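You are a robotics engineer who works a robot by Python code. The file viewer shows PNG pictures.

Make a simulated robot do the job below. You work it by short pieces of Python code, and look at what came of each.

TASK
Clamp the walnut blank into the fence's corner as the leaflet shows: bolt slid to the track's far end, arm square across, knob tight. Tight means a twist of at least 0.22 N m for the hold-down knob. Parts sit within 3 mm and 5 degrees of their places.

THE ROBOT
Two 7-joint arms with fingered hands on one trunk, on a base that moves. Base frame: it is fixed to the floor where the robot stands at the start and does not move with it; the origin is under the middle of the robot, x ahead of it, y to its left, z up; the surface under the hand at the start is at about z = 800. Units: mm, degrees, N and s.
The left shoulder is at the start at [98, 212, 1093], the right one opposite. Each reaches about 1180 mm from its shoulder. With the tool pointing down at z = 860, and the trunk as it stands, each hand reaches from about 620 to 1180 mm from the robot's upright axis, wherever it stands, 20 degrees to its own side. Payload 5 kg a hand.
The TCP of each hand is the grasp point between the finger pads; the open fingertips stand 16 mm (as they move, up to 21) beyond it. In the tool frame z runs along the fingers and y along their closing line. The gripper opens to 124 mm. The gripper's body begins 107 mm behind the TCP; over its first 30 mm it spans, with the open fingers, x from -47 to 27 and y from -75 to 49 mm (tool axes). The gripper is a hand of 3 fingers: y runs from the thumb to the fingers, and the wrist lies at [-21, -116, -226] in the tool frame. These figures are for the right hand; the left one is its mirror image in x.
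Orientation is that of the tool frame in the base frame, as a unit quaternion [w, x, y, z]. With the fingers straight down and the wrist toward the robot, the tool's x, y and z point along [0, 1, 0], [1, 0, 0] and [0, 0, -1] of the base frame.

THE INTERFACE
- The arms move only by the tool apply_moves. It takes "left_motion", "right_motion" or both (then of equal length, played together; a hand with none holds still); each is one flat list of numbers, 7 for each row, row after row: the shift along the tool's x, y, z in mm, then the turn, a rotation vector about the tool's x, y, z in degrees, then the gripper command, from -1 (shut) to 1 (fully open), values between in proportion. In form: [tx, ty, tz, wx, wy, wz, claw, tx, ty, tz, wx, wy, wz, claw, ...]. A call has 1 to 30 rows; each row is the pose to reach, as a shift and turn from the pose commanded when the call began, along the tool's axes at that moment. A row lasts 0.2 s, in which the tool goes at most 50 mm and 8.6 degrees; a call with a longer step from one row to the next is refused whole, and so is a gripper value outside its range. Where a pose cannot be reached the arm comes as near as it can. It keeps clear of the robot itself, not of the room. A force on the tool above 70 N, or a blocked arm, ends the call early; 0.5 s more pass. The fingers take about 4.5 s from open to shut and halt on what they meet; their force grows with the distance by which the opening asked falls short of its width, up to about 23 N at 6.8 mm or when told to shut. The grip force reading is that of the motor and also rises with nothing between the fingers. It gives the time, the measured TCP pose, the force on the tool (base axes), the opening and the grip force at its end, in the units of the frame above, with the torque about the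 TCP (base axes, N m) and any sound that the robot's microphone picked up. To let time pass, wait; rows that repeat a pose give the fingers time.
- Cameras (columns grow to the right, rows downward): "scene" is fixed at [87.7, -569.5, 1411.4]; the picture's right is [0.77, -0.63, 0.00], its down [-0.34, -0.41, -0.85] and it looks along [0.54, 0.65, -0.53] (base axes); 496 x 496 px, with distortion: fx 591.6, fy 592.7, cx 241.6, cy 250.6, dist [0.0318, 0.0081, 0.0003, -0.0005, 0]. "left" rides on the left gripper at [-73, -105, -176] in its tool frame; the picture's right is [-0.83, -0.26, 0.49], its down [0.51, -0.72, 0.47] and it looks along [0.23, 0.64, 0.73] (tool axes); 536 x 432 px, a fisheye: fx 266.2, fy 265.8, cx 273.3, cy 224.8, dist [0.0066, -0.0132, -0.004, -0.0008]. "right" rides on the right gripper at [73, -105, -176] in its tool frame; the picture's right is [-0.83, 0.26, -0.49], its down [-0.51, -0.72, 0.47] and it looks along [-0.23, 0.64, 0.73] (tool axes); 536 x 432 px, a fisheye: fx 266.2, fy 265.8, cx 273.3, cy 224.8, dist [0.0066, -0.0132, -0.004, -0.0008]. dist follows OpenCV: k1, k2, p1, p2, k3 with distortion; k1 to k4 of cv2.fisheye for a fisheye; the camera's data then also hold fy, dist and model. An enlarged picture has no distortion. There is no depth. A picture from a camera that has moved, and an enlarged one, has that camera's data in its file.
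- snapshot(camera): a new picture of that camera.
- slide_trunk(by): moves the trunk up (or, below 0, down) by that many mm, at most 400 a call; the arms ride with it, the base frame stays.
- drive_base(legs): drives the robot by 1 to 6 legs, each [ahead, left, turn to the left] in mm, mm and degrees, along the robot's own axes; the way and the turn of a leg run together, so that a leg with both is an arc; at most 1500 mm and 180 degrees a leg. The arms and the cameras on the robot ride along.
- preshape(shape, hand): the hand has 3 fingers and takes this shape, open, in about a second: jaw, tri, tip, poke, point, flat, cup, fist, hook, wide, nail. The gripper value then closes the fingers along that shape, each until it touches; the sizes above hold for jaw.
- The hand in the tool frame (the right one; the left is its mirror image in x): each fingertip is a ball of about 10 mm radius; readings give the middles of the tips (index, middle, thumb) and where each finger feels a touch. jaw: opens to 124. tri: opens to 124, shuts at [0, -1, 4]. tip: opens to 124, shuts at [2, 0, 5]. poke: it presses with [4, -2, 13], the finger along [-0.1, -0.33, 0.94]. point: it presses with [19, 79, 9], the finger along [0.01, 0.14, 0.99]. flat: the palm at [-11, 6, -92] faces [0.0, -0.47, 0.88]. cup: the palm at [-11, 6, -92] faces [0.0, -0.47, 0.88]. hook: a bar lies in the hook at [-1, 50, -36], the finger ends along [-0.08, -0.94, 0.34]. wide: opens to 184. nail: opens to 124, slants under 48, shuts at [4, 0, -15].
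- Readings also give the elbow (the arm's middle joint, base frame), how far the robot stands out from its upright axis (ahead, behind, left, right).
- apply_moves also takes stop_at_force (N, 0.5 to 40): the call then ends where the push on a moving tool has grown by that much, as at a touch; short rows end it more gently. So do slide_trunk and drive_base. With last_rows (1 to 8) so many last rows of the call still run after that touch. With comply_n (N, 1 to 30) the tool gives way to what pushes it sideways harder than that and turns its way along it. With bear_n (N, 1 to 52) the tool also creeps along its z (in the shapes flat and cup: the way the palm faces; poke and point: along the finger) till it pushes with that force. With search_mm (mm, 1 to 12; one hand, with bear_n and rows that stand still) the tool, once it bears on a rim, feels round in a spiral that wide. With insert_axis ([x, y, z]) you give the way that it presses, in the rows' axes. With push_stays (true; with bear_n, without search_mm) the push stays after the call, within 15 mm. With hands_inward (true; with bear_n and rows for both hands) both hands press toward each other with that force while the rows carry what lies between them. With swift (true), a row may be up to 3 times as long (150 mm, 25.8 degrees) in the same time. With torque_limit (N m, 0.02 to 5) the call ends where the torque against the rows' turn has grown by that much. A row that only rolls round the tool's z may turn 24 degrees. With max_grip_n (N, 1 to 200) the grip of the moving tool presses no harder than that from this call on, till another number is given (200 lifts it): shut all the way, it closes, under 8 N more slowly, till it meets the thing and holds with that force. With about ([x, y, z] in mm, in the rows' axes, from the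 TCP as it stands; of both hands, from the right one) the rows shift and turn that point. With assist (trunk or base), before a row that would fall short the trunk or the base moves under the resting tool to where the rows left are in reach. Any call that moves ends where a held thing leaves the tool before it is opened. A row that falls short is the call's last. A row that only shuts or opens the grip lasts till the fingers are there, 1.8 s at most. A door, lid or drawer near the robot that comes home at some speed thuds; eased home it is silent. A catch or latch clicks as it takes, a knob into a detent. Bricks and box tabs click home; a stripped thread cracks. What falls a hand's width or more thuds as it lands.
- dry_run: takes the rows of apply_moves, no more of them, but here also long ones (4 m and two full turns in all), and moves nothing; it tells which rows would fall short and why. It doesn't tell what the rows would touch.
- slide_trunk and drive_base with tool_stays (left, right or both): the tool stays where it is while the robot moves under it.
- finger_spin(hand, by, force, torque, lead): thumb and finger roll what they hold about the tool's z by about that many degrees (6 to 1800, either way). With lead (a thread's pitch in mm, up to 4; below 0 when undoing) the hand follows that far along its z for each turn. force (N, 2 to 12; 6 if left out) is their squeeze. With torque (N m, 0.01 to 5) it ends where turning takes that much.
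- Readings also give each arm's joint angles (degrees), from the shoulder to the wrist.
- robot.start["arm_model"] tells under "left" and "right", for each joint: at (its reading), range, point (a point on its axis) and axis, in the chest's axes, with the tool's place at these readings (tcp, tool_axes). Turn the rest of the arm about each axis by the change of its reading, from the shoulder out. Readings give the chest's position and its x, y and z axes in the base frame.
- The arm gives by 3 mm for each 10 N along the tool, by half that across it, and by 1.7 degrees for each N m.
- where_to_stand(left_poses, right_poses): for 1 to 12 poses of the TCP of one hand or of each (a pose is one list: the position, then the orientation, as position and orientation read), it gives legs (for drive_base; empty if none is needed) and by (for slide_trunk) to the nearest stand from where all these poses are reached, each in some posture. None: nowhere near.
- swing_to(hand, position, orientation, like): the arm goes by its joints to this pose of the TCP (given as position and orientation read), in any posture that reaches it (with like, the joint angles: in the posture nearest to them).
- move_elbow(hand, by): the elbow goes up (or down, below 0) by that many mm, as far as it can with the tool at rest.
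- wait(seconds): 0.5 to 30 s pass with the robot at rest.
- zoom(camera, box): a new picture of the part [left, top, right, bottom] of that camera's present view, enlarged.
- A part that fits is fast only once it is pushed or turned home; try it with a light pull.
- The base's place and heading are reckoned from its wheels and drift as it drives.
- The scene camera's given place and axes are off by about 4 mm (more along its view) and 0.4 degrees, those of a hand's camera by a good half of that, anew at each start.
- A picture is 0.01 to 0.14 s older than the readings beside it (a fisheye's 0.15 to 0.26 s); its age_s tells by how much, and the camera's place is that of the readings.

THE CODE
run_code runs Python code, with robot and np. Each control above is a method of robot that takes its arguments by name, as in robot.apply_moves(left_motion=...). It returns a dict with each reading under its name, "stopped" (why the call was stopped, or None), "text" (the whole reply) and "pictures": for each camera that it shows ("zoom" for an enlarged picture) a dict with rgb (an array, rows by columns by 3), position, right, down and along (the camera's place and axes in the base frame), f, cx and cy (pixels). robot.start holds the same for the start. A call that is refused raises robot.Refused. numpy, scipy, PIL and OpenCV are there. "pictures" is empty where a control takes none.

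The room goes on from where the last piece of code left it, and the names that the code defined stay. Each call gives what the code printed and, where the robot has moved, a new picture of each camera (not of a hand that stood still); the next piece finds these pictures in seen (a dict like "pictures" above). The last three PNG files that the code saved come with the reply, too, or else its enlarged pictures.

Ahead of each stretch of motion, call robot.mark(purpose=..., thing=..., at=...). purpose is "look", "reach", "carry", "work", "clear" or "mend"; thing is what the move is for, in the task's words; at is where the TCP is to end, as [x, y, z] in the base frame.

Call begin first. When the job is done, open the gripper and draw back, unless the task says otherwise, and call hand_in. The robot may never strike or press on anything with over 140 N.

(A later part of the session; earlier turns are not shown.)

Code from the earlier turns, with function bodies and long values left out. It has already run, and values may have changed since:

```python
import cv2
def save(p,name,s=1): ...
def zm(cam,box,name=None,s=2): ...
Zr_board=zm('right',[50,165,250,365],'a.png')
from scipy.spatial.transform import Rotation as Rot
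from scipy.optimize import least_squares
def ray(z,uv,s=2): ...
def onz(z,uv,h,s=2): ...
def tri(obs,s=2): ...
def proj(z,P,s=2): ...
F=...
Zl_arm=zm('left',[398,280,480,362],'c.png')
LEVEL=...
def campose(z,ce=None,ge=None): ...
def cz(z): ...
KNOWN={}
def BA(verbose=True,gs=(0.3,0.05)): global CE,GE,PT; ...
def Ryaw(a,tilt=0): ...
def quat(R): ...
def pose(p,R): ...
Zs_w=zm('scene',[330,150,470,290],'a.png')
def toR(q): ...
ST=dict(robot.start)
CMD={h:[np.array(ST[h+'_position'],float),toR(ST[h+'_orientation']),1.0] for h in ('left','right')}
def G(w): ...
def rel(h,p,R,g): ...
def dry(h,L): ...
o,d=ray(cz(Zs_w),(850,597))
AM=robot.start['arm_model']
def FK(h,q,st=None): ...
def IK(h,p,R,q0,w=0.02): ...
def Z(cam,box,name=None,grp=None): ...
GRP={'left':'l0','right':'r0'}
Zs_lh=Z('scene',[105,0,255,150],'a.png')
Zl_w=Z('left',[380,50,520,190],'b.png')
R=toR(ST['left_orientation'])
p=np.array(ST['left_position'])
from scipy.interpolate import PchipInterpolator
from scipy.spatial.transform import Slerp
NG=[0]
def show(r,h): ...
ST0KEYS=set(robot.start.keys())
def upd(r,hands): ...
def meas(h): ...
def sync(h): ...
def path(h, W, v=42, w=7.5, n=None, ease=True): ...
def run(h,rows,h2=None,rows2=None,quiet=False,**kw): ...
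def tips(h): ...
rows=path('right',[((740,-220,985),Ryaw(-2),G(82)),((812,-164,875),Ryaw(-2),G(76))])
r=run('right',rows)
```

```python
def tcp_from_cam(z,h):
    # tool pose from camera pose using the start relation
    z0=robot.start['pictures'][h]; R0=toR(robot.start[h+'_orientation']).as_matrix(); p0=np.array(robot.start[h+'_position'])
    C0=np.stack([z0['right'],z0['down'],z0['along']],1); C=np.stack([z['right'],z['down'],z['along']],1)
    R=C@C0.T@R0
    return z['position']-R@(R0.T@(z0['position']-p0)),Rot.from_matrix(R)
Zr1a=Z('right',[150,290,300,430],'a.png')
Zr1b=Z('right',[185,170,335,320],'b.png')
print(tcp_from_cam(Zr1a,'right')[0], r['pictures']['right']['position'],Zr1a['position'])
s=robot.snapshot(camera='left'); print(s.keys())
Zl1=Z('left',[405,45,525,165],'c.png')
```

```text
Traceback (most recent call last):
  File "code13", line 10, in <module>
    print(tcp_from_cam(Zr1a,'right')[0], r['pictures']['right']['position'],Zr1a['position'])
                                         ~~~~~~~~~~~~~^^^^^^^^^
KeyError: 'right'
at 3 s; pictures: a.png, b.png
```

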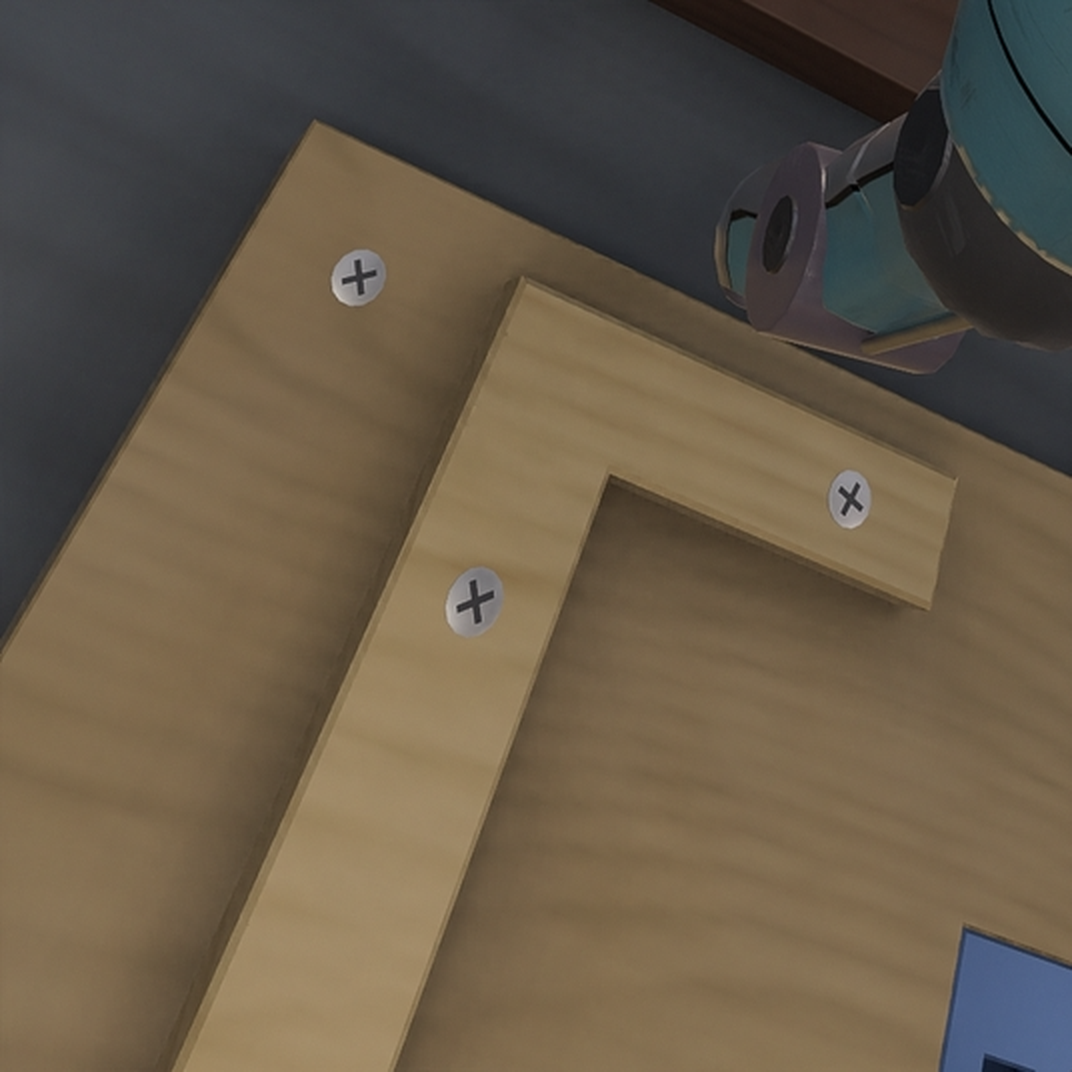

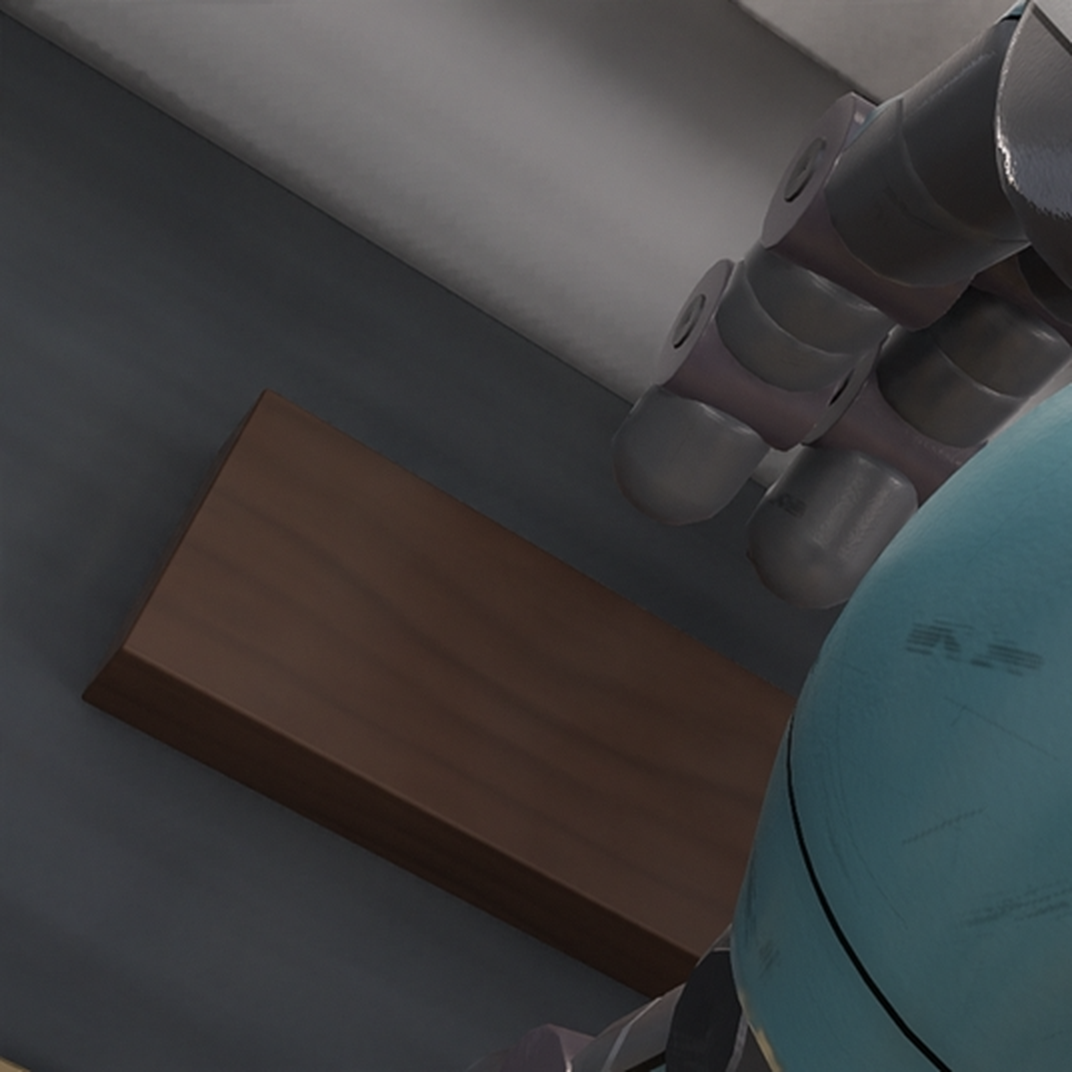

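```python
print(tcp_from_cam(Zr1a,'right')[0], seen['right']['position'],Zr1a['position'],Zr1b['position'])
Zl1=Z('left',[405,45,525,165],'c.png'); print(Zl1['position'],Zl_arm['position'])
print(proj(cz(Zr1a),[PT[k] for k in ('scr_fl','f2','f3','fcorner','t_fl')]))
print(proj(cz(Zr1b),tips('right')))
F['scr_fl']+=[(Zr1a,(358.5,277))];F['f2']+=[(Zr1a,(474.5,601))];F['f3']+=[(Zr1a,(850,498))];F['t_fl']+=[(Zr1a,(964,926))]
F['b_nl']+=[(Zr1b,(123,649))];F['b_fl']+=[(Zr1b,(265,389))];F['bb_nl']+=[(Zr1b,(81,697))]
BA(verbose=['scr_fl','f1','f2','f3','fcorner','t_fl','b_nl','b_fl','b_nr','b_fr','bb_nl','bolt_top'])
for zz,uv in [(Zr1b,(800,50)),(Zs_w,(850,597))]:
    o,d=ray(cz(zz),uv); print([o+d*(x-o[0])/d[0] for x in (910,920,930)])
print(onz(cz(Zr1b),(400,258),795.5))
```

```text
[ 811.86 -163.55  873.82] [ 711.1  -87.5 1049.4] [ 711.1  -87.5 1049.4] [ 711.1  -87.5 1049.4]
[ 539.1  186.9 1261.7] [ 539.2  187.1 1261.6]
[[350.29 265.87]
 [466.26 584.51]
 [842.31 484.69]
 [604.   462.58]
 [958.65 913.62]]
[[ 657.23  452.64]
 [ 791.4   532.83]
 [ 489.81 1163.61]]
scene [-3.05  2.62  4.89  0.19  0.02  0.05]
left [ 1.2  -1.1  -1.88  0.19  0.02 -0.03]
right [-0.53 -1.24 -0.86 -0.14 -0.03 -0.22]
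l0 [ 0.04 -0.03 -0.02  0.01  0.   -0.  ]
r0 [ 0.06  0.06  0.01 -0.02  0.01  0.01]
r1 [-0.07 -0.1  -0.02  0.01 -0.01 -0.03]
scr_fl [ 748.79 -115.29  822.52] [1.67 1.39 1.85] [0.4, 0.8, 0.5, 0.3]
f1 [ 635.56 -144.81  832.35] [1.65 1.4  1.82] [0.5, 0.5, 0.4]
f2 [ 715.5  -147.96  832.36] [1.65 1.39 1.82] [0.2, 0.5, 1.2, 0.8]
f3 [ 743.51 -202.32  832.35] [1.67 1.41 1.82] [0.9, 0.6, 0.9, 0.9]
fcorner [ 735.16 -161.89  831.25] [1.71 1.41 1.92] [0.1, 0.1]
t_fl [ 696.68 -243.79  821.71] [1.68 1.42 1.82] [0.4, 1.5, 0.6, 1.6]
b_nl [ 821.43 -107.07  819.16] [1.69 1.41 1.9 ] [1.6, 0.4, 0.9, 1.2]
b_fl [ 871.15 -108.62  819.19] [1.74 1.43 1.9 ] [1.5, 0.5, 1.8, 0.3]
b_nr [ 817.53 -226.26  819.18] [1.73 1.43 1.89] [1.1, 1.0, 1.2]
bolt_top [572.87  44.99 865.02] [1.63 1.37 1.89] [1.4, 1.1, 0.8]
b_fr [ 866.68 -228.28  819.19] [1.78 1.47 1.9 ] [0.3, 0.8]
bb_nl [ 821.95 -106.92  797.68] [1.72 1.41 1.95] [0.4, 0.3, 1.0, 0.8]
[array([ 910.  , -146.47,  900.52]), array([ 920.  , -149.51,  892.97]), array([ 930.  , -152.55,  885.43])]
[array([ 910.  , -119.55,  899.39]), array([ 920.  , -114.13,  893.22]), array([ 930.  , -108.71,  887.06])]
[ 928.43 -122.49  795.5 ]
at 3 s; pictures: c.png
```

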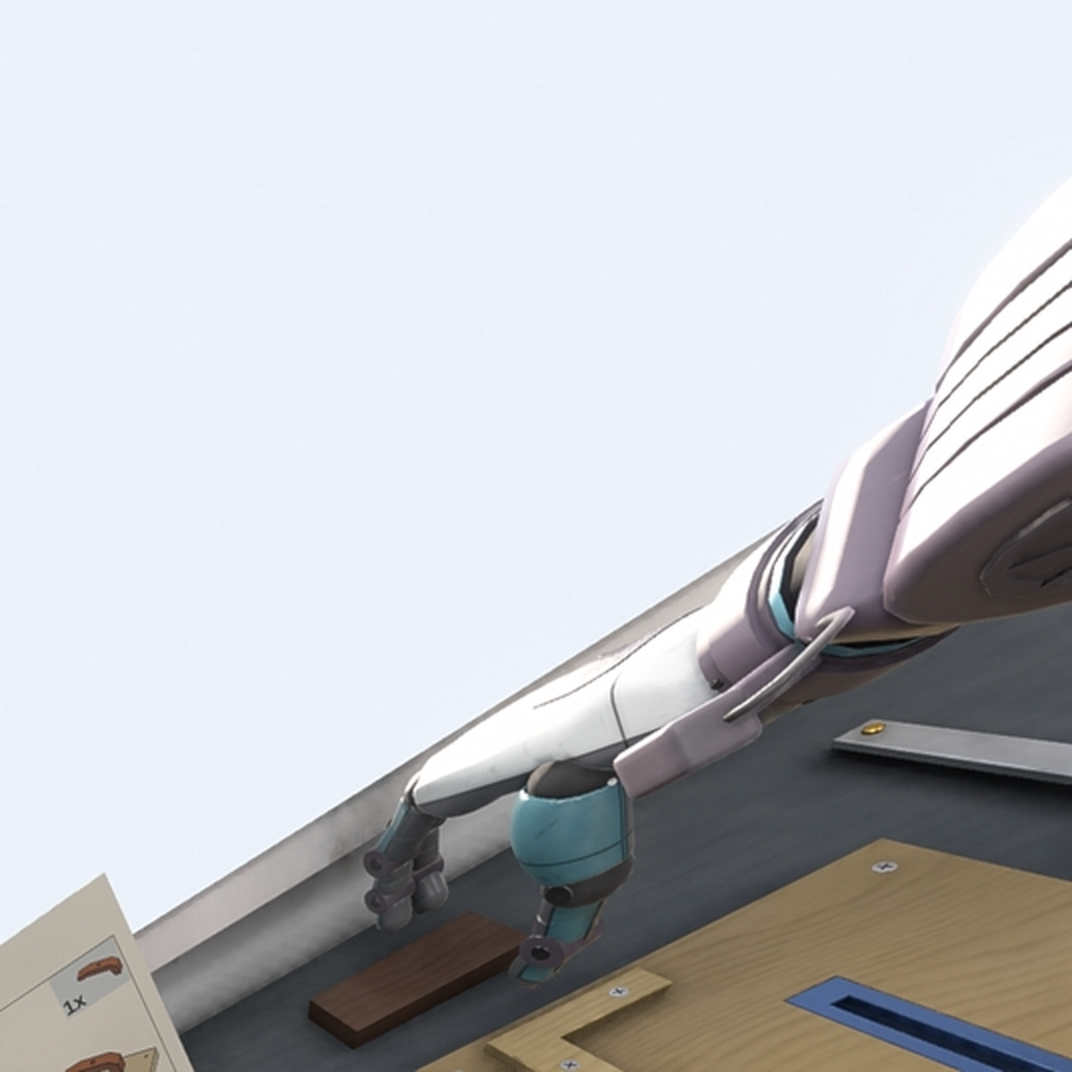

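```python
def settled(h):
    z=robot.snapshot(camera=h)['pictures'][h]; return tcp_from_cam(z,h)
robot.mark(purpose='reach',thing='walnut blank',at=[844.3,-166.5,816])
rows=path('right',[((830,-165.5,852),Ryaw(-2),G(76)),((842,-166.3,838),Ryaw(-2),G(73)),((844.3,-166.5,816),Ryaw(-2),G(68))],v=16)
rows+=[(rows[-1][0],rows[-1][1],G(38))]*2
r=run('right',rows); print(tips('right')); print(r['text'])
```

```text
stopped: stopped in row 9 (right hand): the held thing left the tool; the commanded pose is now the measured one t 6.0
   left_mean force [-0.04, 0.11, 0.05]
   right_position [843.8, -168.8, 816.5]
   right_orientation [0.002, 0.718, 0.696, -0.001]
   right_force [-0.1, 0.5, 1.4]
   right_mean force [-0.28, 0.34, 0.72]
   right_torque [-0.01, -0.02, 0.02]
   right_opening 34.6
   right_grip_force 0.1
   right_shape jaw
   right_fingertips [[7.9, 25.3, 5.8], [-15.0, 28.3, 5.5], [0.2, -28.0, 2.9]]
   right_touch [[13.7, 28.3, 15.5], None, None]
   right_joint angles [96.5, 40.6, -56.1, 102.4, -138.8, 84.3, -129.0]
   right_elbow [440.1, -502.1, 925.0]
   right joints allow a turn about the tool's z of [310.0, -40.0]
   stopped in row 9 (right hand) the held thing left the tool; the commanded pose is now the measured one
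   base [1.6, -0.1, -0.6] chest [82.4, 0.2, 1103.7]
   cmd [ 843.8 -168.8  816.5] err [0. 0. 0.] [0. 0. 0.]
[[ 869.34 -161.72  810.7 ]
 [ 871.63 -184.7   811.11]
 [ 815.82 -167.74  813.56]]
time_s: 6.0
left_position: [643.0, 259.0, 1087.3]
left_orientation: [0.0, 0.707, 0.707, 0.0]
left_force: [-0.3, 0.2, 0.9]
left_mean force: [-0.04, 0.11, 0.05]
left_torque: [0.02, 0.01, 0.01]
left_opening: 123.5
left_grip_force: 0.1
left_shape: jaw
left_fingertips: [[-8.8, 71.2, 3.8], [16.1, 70.5, 4.7], [0.0, -71.8, 2.1]]
left_joint angles: [103.4, 50.4, -28.2, 125.3, 65.8, -115.3, 49.8]
left_elbow: [401.9, 570.8, 1001.2]
right_position: [843.8, -168.8, 816.5]
right_orientation: [0.002, 0.718, 0.696, -0.001]
right_force: [-0.1, 0.5, 1.4]
right_mean force: [-0.28, 0.34, 0.72]
right_torque: [-0.01, -0.02, 0.02]
right_opening: 34.6
right_grip_force: 0.1
right_shape: jaw
right_fingertips: [[7.9, 25.3, 5.8], [-15.0, 28.3, 5.5], [0.2, -28.0, 2.9]]
right_touch: [[13.7, 28.3, 15.5], -, -]
right_joint angles: [96.5, 40.6, -56.1, 102.4, -138.8, 84.3, -129.0]
right_elbow: [440.1, -502.1, 925.0]
right joints allow a turn about the tool's z of: [310.0, -40.0]
trunk travel left (down, up): [-281.0, 283.0]
robot x, y, heading: [1.6, -0.1, -0.6]
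stands out: [920.0, 297.0, 666.0, 595.0]
chest position: [82.4, 0.2, 1103.7]
chest axes: [[0.8105, 0.0, -0.5857], [0.0, 1.0, -0.0001], [0.5857, 0.0001, 0.8105]]
stopped in row 9 (right hand): the held thing left the tool; the commanded pose is now the measured one
at 6 s; pictures: scene, right
```

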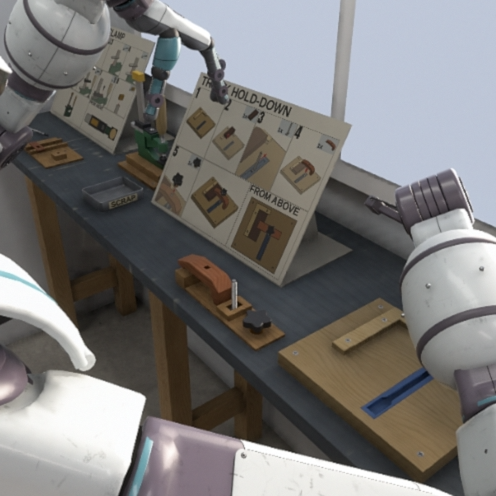

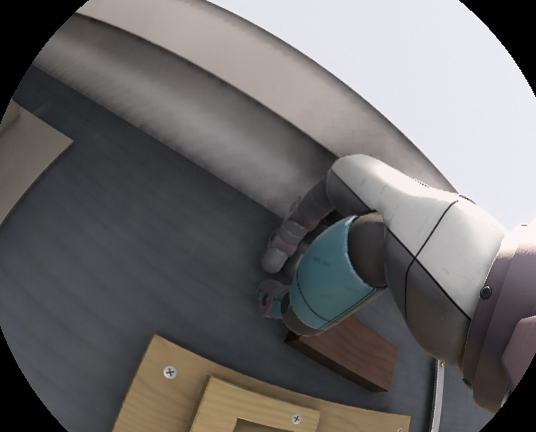

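```python
Zr2a=Z('right',[250,250,430,430],'a.png')
Zl2=Z('left',[450,85,530,165],'b.png')
Zr2b=Z('right',[145,300,305,430],'c.png')
print(tcp_from_cam(Zr2a,'right')[0])
print(proj(cz(Zr2b),[PT[k] for k in ('scr_fl','f2','f3','fcorner')]))
```

```text
[ 843.8  -167.28  815.78]
[[ 291.58  475.36]
 [ 460.27 1020.1 ]
 [1006.13  773.49]
 [ 667.09  773.97]]
at 6 s; pictures: a.png, b.png, c.png
```

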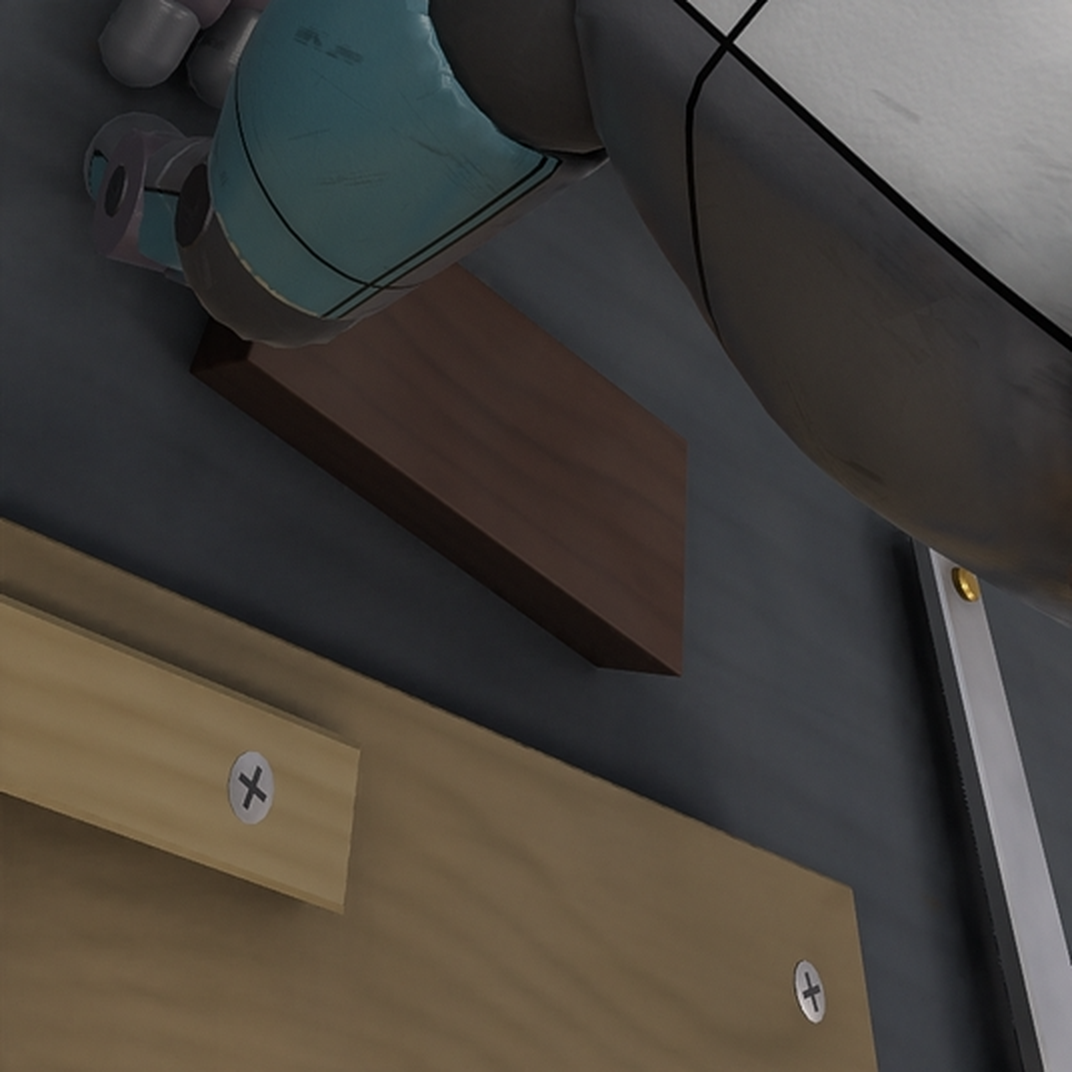

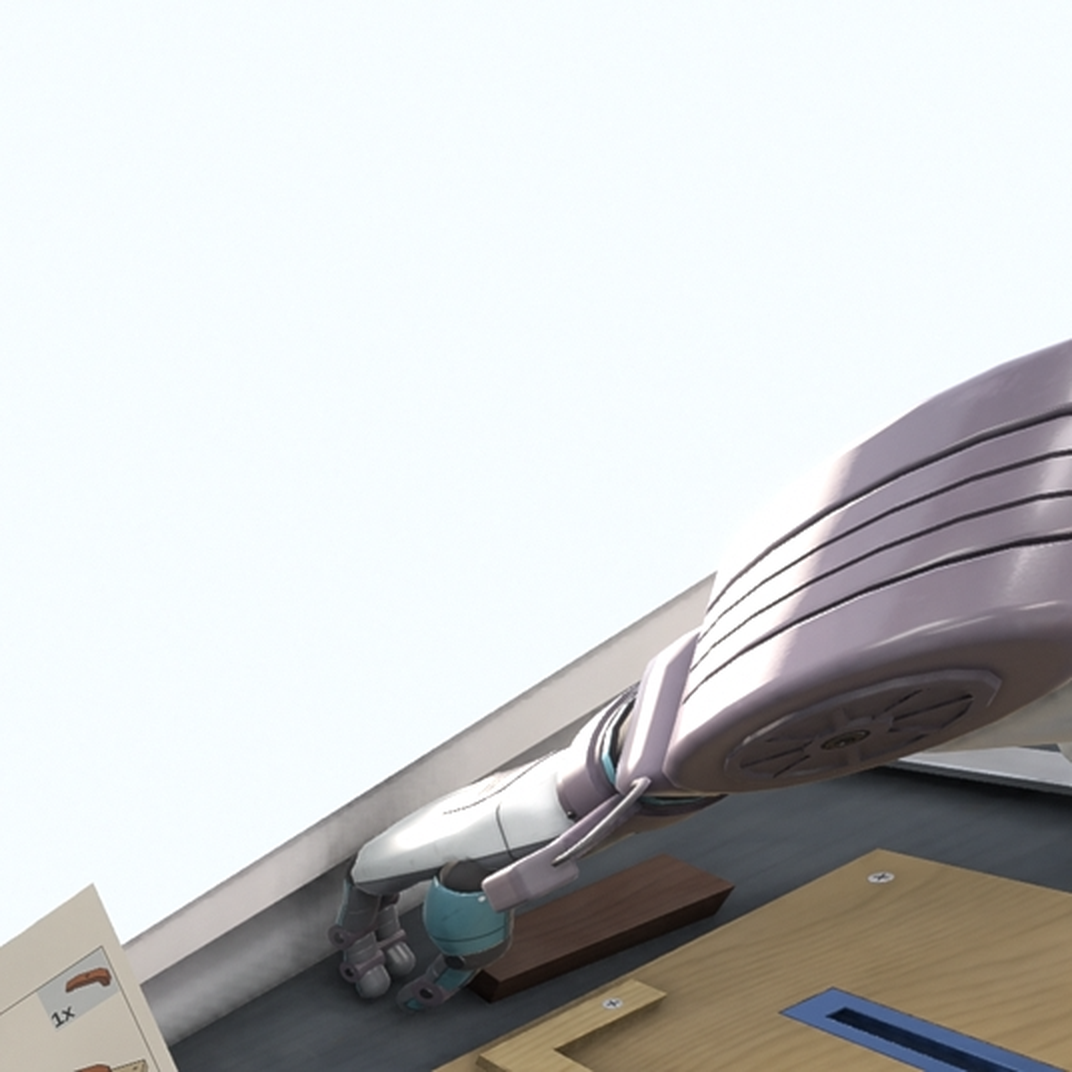

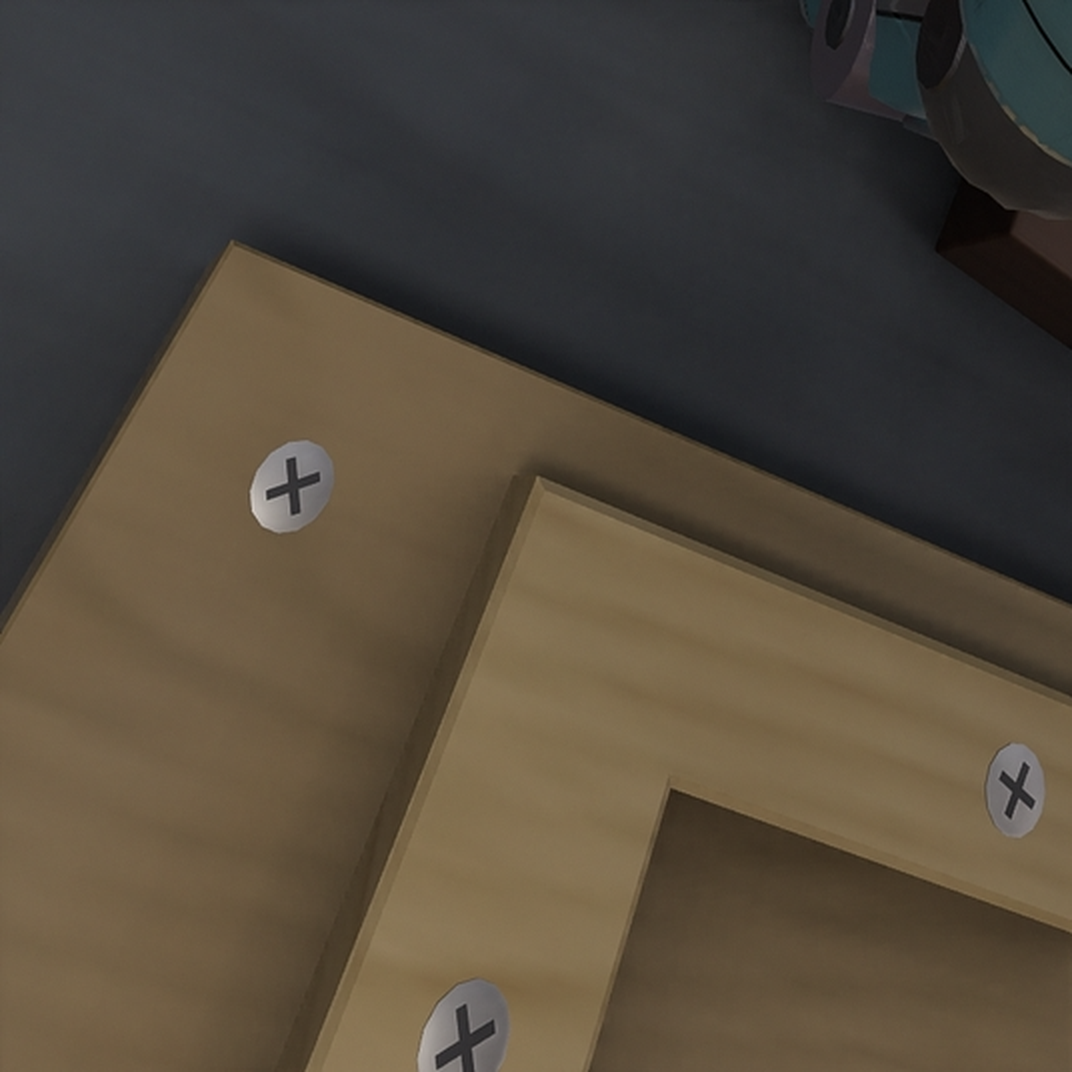

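```python
F['scr_fl']+=[(Zr2b,(292.5,486))];F['f2']+=[(Zr2b,(465,1040))];F['f3']+=[(Zr2b,(1015.5,790)),(Zr2a,(251.5,787))]
F['fcorner']+=[(Zr2b,(671,788))]
F['scr_fr']=[(Zr_board,(985,454)),(Zr2a,(810,991)),(Zl_w,(892,820)),(Zl2,(880,877))]
LEVEL[0].append('scr_fr')
F['c_nl']=[(Zr2a,(247,358)),(Zr2b,(1009,232)),(Zl2,(496,982))]
F['c_nr']=[(Zr2a,(682,676)),(Zl2,(735,887))]
F['c_fr']=[(Zr2a,(688,442)),(Zl2,(665,853))]
LEVEL[3]+=['c_nl','c_nr','c_fr']
BA(verbose=['scr_fl','bb_nl'])
KNOWN['bb_nl']=(np.array([820,-107,801.0]),np.array([100,100,0.7]))
BA()
```

```text
scene [-3.1   2.19  6.45  0.22  0.01  0.08]
left [ 1.71 -1.3  -2.21  0.21  0.03 -0.02]
right [-0.77 -1.35 -1.02 -0.15 -0.06 -0.18]
l0 [ 0.02 -0.01 -0.01  0.01 -0.    0.  ]
l2 [ 0.03 -0.03 -0.01  0.    0.   -0.01]
r0 [ 0.03  0.02  0.02 -0.01  0.01  0.01]
r1 [ 0.18  0.08 -0.41 -0.03  0.01 -0.04]
r2 [-0.24 -0.14  0.35  0.03 -0.03  0.01]
scr_fl [ 748.07 -114.96  823.91] [1.65 1.39 1.81] [0.7, 0.9, 0.2, 0.9, 0.8]
bb_nl [ 820.86 -106.74  799.14] [1.69 1.42 1.9 ] [0.5, 0.2, 0.9, 0.7]
scene [-3.29  1.42  5.82  0.24  0.01  0.08]
left [ 1.4  -1.46 -3.35  0.23  0.02 -0.04]
right [-0.27 -1.71 -2.28 -0.14 -0.06 -0.19]
l0 [ 0.01 -0.01 -0.02  0.01 -0.    0.  ]
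l2 [ 0.03 -0.03 -0.01  0.    0.   -0.01]
r0 [ 0.   -0.    0.04 -0.01  0.01  0.01]
r1 [ 0.2   0.08 -0.43 -0.03  0.01 -0.04]
r2 [-0.22 -0.13  0.32  0.03 -0.02  0.01]
scr_nl [ 564.15 -107.54  825.41] [1.7  1.41 0.8 ] [0.3, 0.3, 0.3, 0.3]
scr_fl [ 747.66 -114.9   825.4 ] [1.68 1.37 0.8 ] [0.6, 0.9, 0.2, 0.9, 0.7]
scr_nr [ 555.3  -330.99  825.41] [1.78 1.45 0.8 ] [0.2, 0.2]
f1 [ 634.67 -144.36  835.17] [1.7  1.4  0.75] [0.6, 0.5, 0.3]
f2 [ 714.49 -147.55  835.18] [1.68 1.37 0.75] [0.3, 0.5, 0.6, 0.4, 0.3]
f3 [ 742.21 -201.77  835.18] [1.68 1.39 0.74] [1.1, 0.8, 1.1, 1.0, 0.8, 0.5]
fcorner [ 734.09 -161.32  833.83] [1.68 1.38 0.75] [0.5, 0.5, 0.4]
t_nl [ 556.17 -237.62  824.44] [1.7  1.41 0.78] [0.5, 0.5]
t_nr [ 555.13 -261.63  824.43] [1.71 1.41 0.78] [0.1, 0.1]
t_fr [ 694.7  -267.02  824.43] [1.73 1.41 0.78] [0.3, 0.4]
t_fl [ 695.64 -243.05  824.42] [1.71 1.4  0.77] [0.5, 1.7, 1.2, 2.2]
b_nl [ 819.9  -106.83  822.08] [1.67 1.4  0.75] [1.4, 0.5, 1.0, 1.3]
b_fl [ 869.4  -108.4   822.11] [1.69 1.42 0.75] [1.8, 0.5, 1.7, 0.9]
b_nr [ 815.96 -225.63  822.09] [1.71 1.42 0.75] [1.1, 1.0, 1.1]
bolt_top [572.21  44.84 867.84] [1.68 1.36 0.87] [1.4, 1.1, 0.9]
tray_nr [538.98 -48.48 805.88] [1.72 1.41 0.84] [0.6, 0.6, 1.0]
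tray_fr [598.02 -50.69 805.58] [1.7  1.39 0.83] [0.1, 0.7, 0.6]
pk_nl [559.85  51.97 818.06] [1.71 1.39 0.91] [0.3, 0.4, 0.5]
pk_fr [585.1   36.55 818.4 ] [1.7  1.38 0.89] [1.2, 1.0, 0.3]
pk_fl [585.33  51.63 817.47] [1.7  1.39 0.91] [1.4, 1.9, 1.5]
pk_nr [559.03  37.47 818.49] [1.71 1.39 0.89] [0.7, 1.1, 0.3]
b_fr [ 864.94 -227.64  822.1 ] [1.74 1.45 0.75] [0.3, 0.9]
bb_nl [ 820.35 -106.68  800.78] [1.68 1.4  0.67] [0.5, 0.2, 0.7, 0.8]
bb_nr [ 815.99 -226.07  801.22] [1.73 1.43 0.81] [0.2, 0.3, 0.1]
s_nl [ 562.74 -241.55  824.63] [1.7  1.41 0.8 ] [0.7, 0.8]
s_nr [ 562.11 -258.12  824.67] [1.71 1.41 0.8 ] [1.3, 1.2]
s_fl [ 682.41 -250.08  824.63] [1.73 1.4  0.8 ] [0.9, 1.1]
s_fr [ 682.08 -259.13  824.64] [1.73 1.4  0.8 ] [1.0, 1.4]
s_wl [ 592.78 -242.81  824.63] [1.7 1.4 0.8] [0.7, 0.9]
s_wr [ 592.29 -259.46  824.65] [1.71 1.4  0.8 ] [0.8, 0.8]
s_ml [ 598.72 -246.58  824.6 ] [1.71 1.4  0.8 ] [2.3, 2.1]
s_mr [ 598.37 -256.01  824.66] [1.71 1.4  0.8 ] [1.3, 1.2]
h_nl [570.77 126.29 852.35] [1.7  1.39 1.01] [0.4, 0.3]
h_fl [579.93 126.09 852.52] [1.69 1.38 1.01] [0.5, 0.4]
h_fr [579.5  116.85 853.03] [1.69 1.38 0.99] [0.6, 0.5]
h_nr [570.39 117.26 852.81] [1.7  1.38 0.99] [0.2, 0.2]
tray_scr [597.07  98.65 807.2 ] [1.71 1.4  1.03] [0.1, 0.0]
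scr_fr [ 738.74 -338.41  825.42] [1.75 1.6  0.8 ] [0.9, 0.2, 0.8, 1.4]
c_nl [ 803.41 -197.13  822.1 ] [1.68 1.44 0.76] [0.8, 0.1, 2.6]
c_nr [ 780.62 -314.77  822.1 ] [1.74 1.66 0.76] [0.6, 1.4]
c_fr [ 829.19 -324.82  822.09] [1.78 1.7  0.76] [0.6, 1.4]
at 6 s; pictures: none, as the robot has not moved
```

```python
robot.mark(purpose='mend',thing='walnut blank',at=[817,-260,819.5])
rows=path('right',[((838,-168,842),Ryaw(-3),G(46)),((824,-215,856),Ryaw(-7),G(62)),((817,-257,846),Ryaw(-11),G(66)),((817,-260,835),Ryaw(-11),G(66)),((817,-260,819.8),Ryaw(-11),G(66))],v=18)
print(len(rows))
r=run('right',rows); print(tips('right'))
Zr3=Z('right',[190,200,350,360],'a.png'); print(tcp_from_cam(Zr3,'right')[0])
```

```text
11
stopped: None t 8.7
   right_position [818.7, -259.9, 820.3]
   right_orientation [0.001, 0.772, 0.636, 0.001]
   right_force [-0.4, -0.1, -0.6]
   right_torque [0.03, 0.02, -0.02]
   right_opening 64.8
   right_grip_force 0.0
   right_shape jaw
   right_fingertips [[8.7, 42.2, 5.1], [-15.8, 42.9, 5.1], [0.3, -43.4, 3.0]]
   right_joint angles [94.2, 49.5, -53.8, 106.8, -138.0, 85.5, -123.5]
   right_elbow [390.9, -556.4, 933.1]
   right joints allow a turn about the tool's z of [300.0, -40.0]
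   base [1.6, -0.1, -0.6] chest [82.7, 0.1, 1103.6]
   cmd [ 817.  -260.   819.8] err [1.7 0.1 0.5] [-0.02 -0.16 -0.03]
[[ 861.8  -259.44  815.32]
 [ 857.8  -283.62  815.32]
 [ 776.17 -251.3   817.18]]
[ 818.25 -257.57  820.09]
at 9 s; pictures: scene, right, a.png
```

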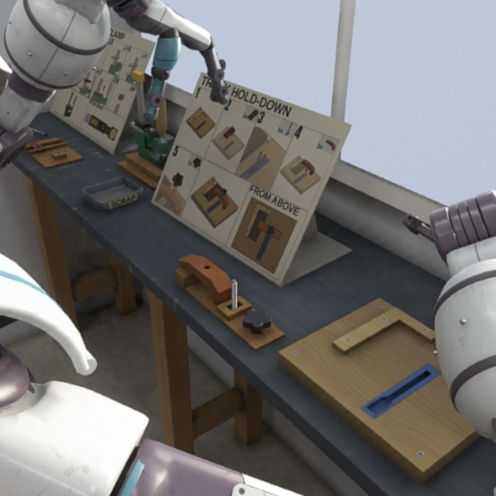

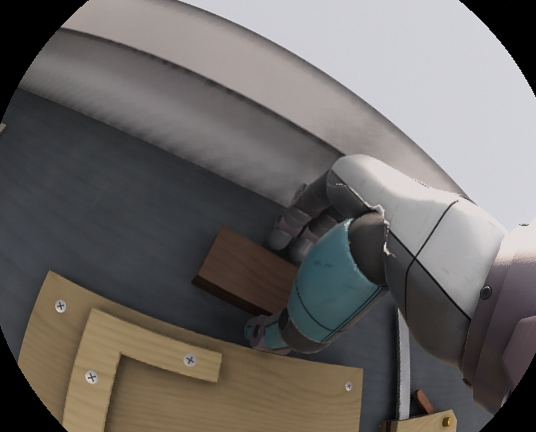

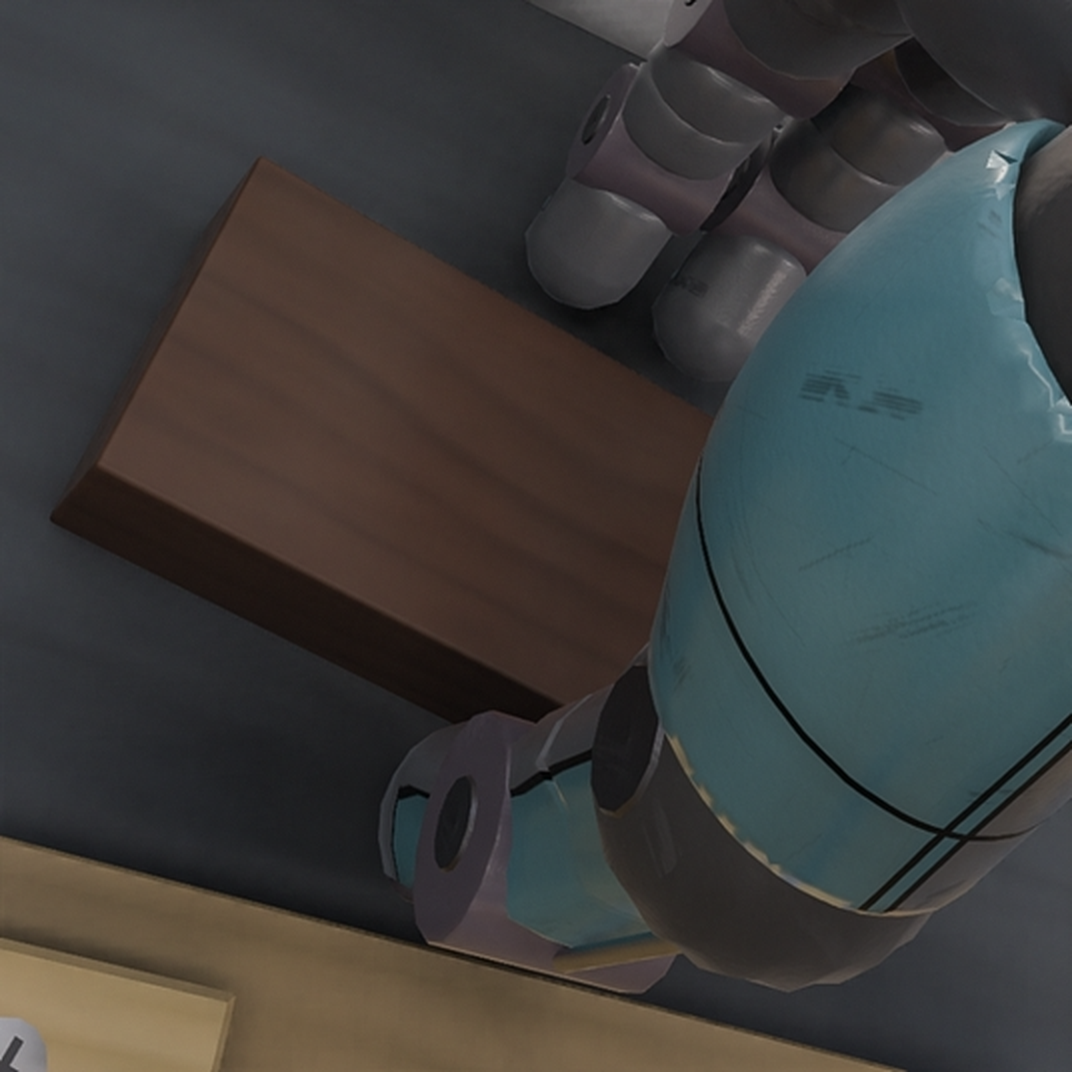

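```python
print(proj(cz(Zr3),[PT['c_nl']]),onz(cz(Zr3),(97,464),822.1),PT['c_nl'],onz(cz(Zr3),(259,155),822.1))
print(tcp_from_cam(Zr3,'right')[1].as_quat(), tcp_from_cam(seen['right'],'right')[0])
robot.mark(purpose='reach',thing='walnut blank',at=[817,-260,819])
p=np.array([816.3,-260,819.0]);R=Ryaw(-11)
r=run('right',[(p,R,G(62)),(p,R,-1),(p,R,-1)],max_grip_n=7); print(tips('right'))
Zr4=Z('right',[190,200,350,360],'a.png'); print(tcp_from_cam(Zr4,'right')[0])
```

```text
[[110.82 462.26]] [ 802.73 -195.67  822.1 ] [ 803.41 -197.13  822.1 ] [ 851.16 -204.81  822.1 ]
[ 0.77  0.63  0.   -0.  ] [ 818.25 -257.57  820.09]
stopped: None t 10.4
   left_mean force [0.62, -0.03, -0.12]
   right_position [818.0, -259.1, 819.3]
   right_orientation [0.001, 0.772, 0.636, 0.001]
   right_force [0.6, -0.3, 1.1]
   right_mean force [0.22, -0.41, -0.18]
   right_torque [0.0, -0.01, -0.01]
   right_opening 46.1
   right_grip_force 6.9
   right_shape jaw
   right_fingertips [[9.6, 30.9, 4.5], [-15.5, 31.6, 4.8], [0.5, -34.9, 2.2]]
   right_touch [[9.1, 23.9, 5.2], [-16.0, 24.1, 4.9], [-0.3, -25.5, 3.2]]
   right_joint angles [94.0, 49.6, -53.8, 107.0, -138.0, 85.5, -123.4]
   right_elbow [389.5, -558.7, 936.4]
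   right joints allow a turn about the tool's z of [300.0, -40.0]
   base [1.6, -0.1, -0.6] chest [82.8, 0.1, 1103.6]
   cmd [ 816.3 -260.   819. ] err [1.7 0.9 0.3] [-0.02 -0.16 -0.03]
[[ 850.18 -255.59  814.89]
 [ 846.06 -280.36  814.58]
 [ 783.85 -251.93  817.  ]]
[ 816.28 -258.89  818.42]
at 10 s; pictures: scene, right, a.png
```

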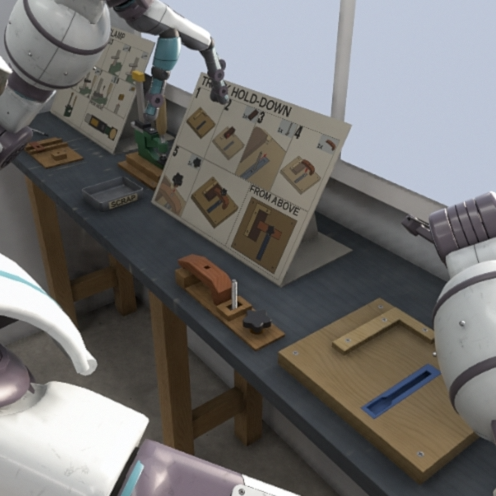

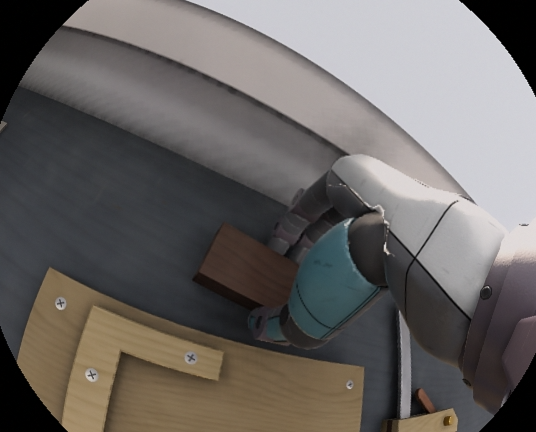

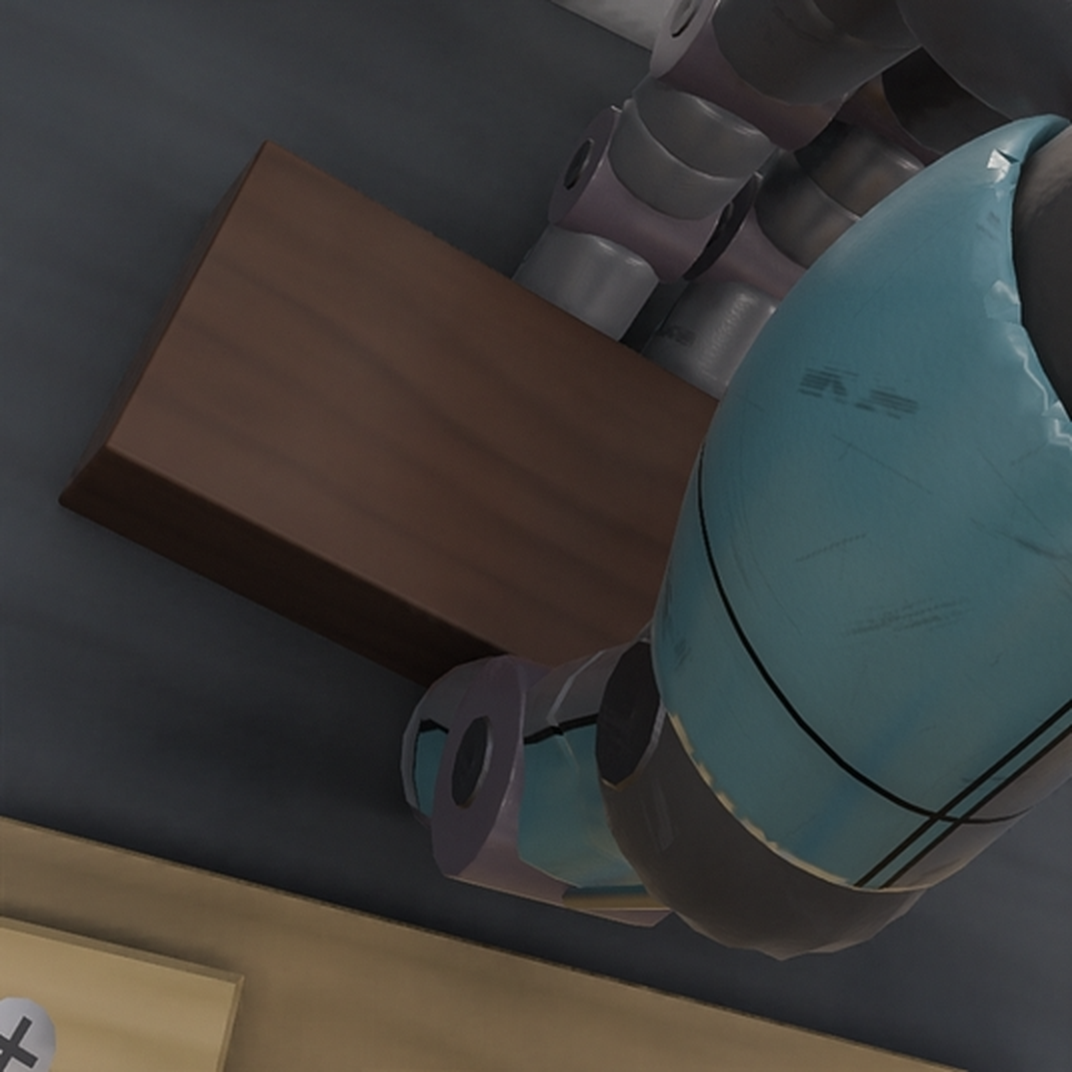

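```python
YB=-2.28
def B(u,v,z):
    c,s=np.cos(np.radians(YB)),np.sin(np.radians(YB)); o=PT['fcorner']
    return np.array([o[0]+c*u-s*v,o[1]+s*u+c*v,z])
def toB(p):
    c,s=np.cos(np.radians(YB)),np.sin(np.radians(YB)); d=np.asarray(p)-PT['fcorner']
    return np.array([c*d[0]+s*d[1],-s*d[0]+c*d[1],p[2]])
robot.mark(purpose='carry',thing='walnut blank',at=list(B(-62,-55,843)))
rows=path('right',[((814,-259,850),Ryaw(-14),-1),((780,-250,885),Ryaw(-38),-1),(B(-55,-60,885),Ryaw(-82),-1),(B(-66,-55,860),Ryaw(YB-90),-1)],v=25)
print(len(rows))
d=robot.dry_run(right_motion=sum([rel('right',*x) for x in rows],[])); print(d['text'])
if 'short' not in d['text']:
    r=run('right',rows); print(tips('right'))
    Zr5=Z('right',[130,170,330,370],'a.png'); print(tcp_from_cam(Zr5,'right')[0])
```

```text
14
every row is in reach
right fingertips at the last pose, as now bent (base frame): [[674.0, -243.0, 854.0], [649.0, -243.0, 854.0], [668.0, -177.0, 856.0]]
stopped: None t 13.7
   right_position [668.1, -212.9, 858.4]
   right_orientation [0.001, 1.0, -0.022, -0.001]
   right_force [0.2, -0.1, -1.5]
   right_torque [0.0, 0.02, 0.03]
   right_opening 46.2
   right_grip_force 6.8
   right_shape jaw
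   right_fingertips [[9.6, 30.9, 4.5], [-15.5, 31.6, 4.8], [0.5, -34.9, 2.2]]
   right_touch [[9.8, 23.5, 5.3], [-15.6, 23.0, 5.3], [0.6, -27.1, 2.9]]
   right_joint angles [140.5, 39.8, -109.1, 113.3, -93.8, 112.4, -17.6]
   right_elbow [475.9, -490.6, 1179.3]
   right joints allow a turn about the tool's z of [210.0, -140.0]
   base [1.6, -0.1, -0.6] chest [82.8, 0.1, 1103.8]
   cmd [ 665.95 -213.65  860.  ] err [ 2.15  0.75 -1.6 ] [-0.11  0.12 -0.24]
[[ 676.32 -244.2   853.94]
 [ 651.22 -243.8   853.69]
 [ 670.13 -178.06  856.13]]
[ 669.28 -211.77  858.18]
at 14 s; pictures: scene, right, a.png
```

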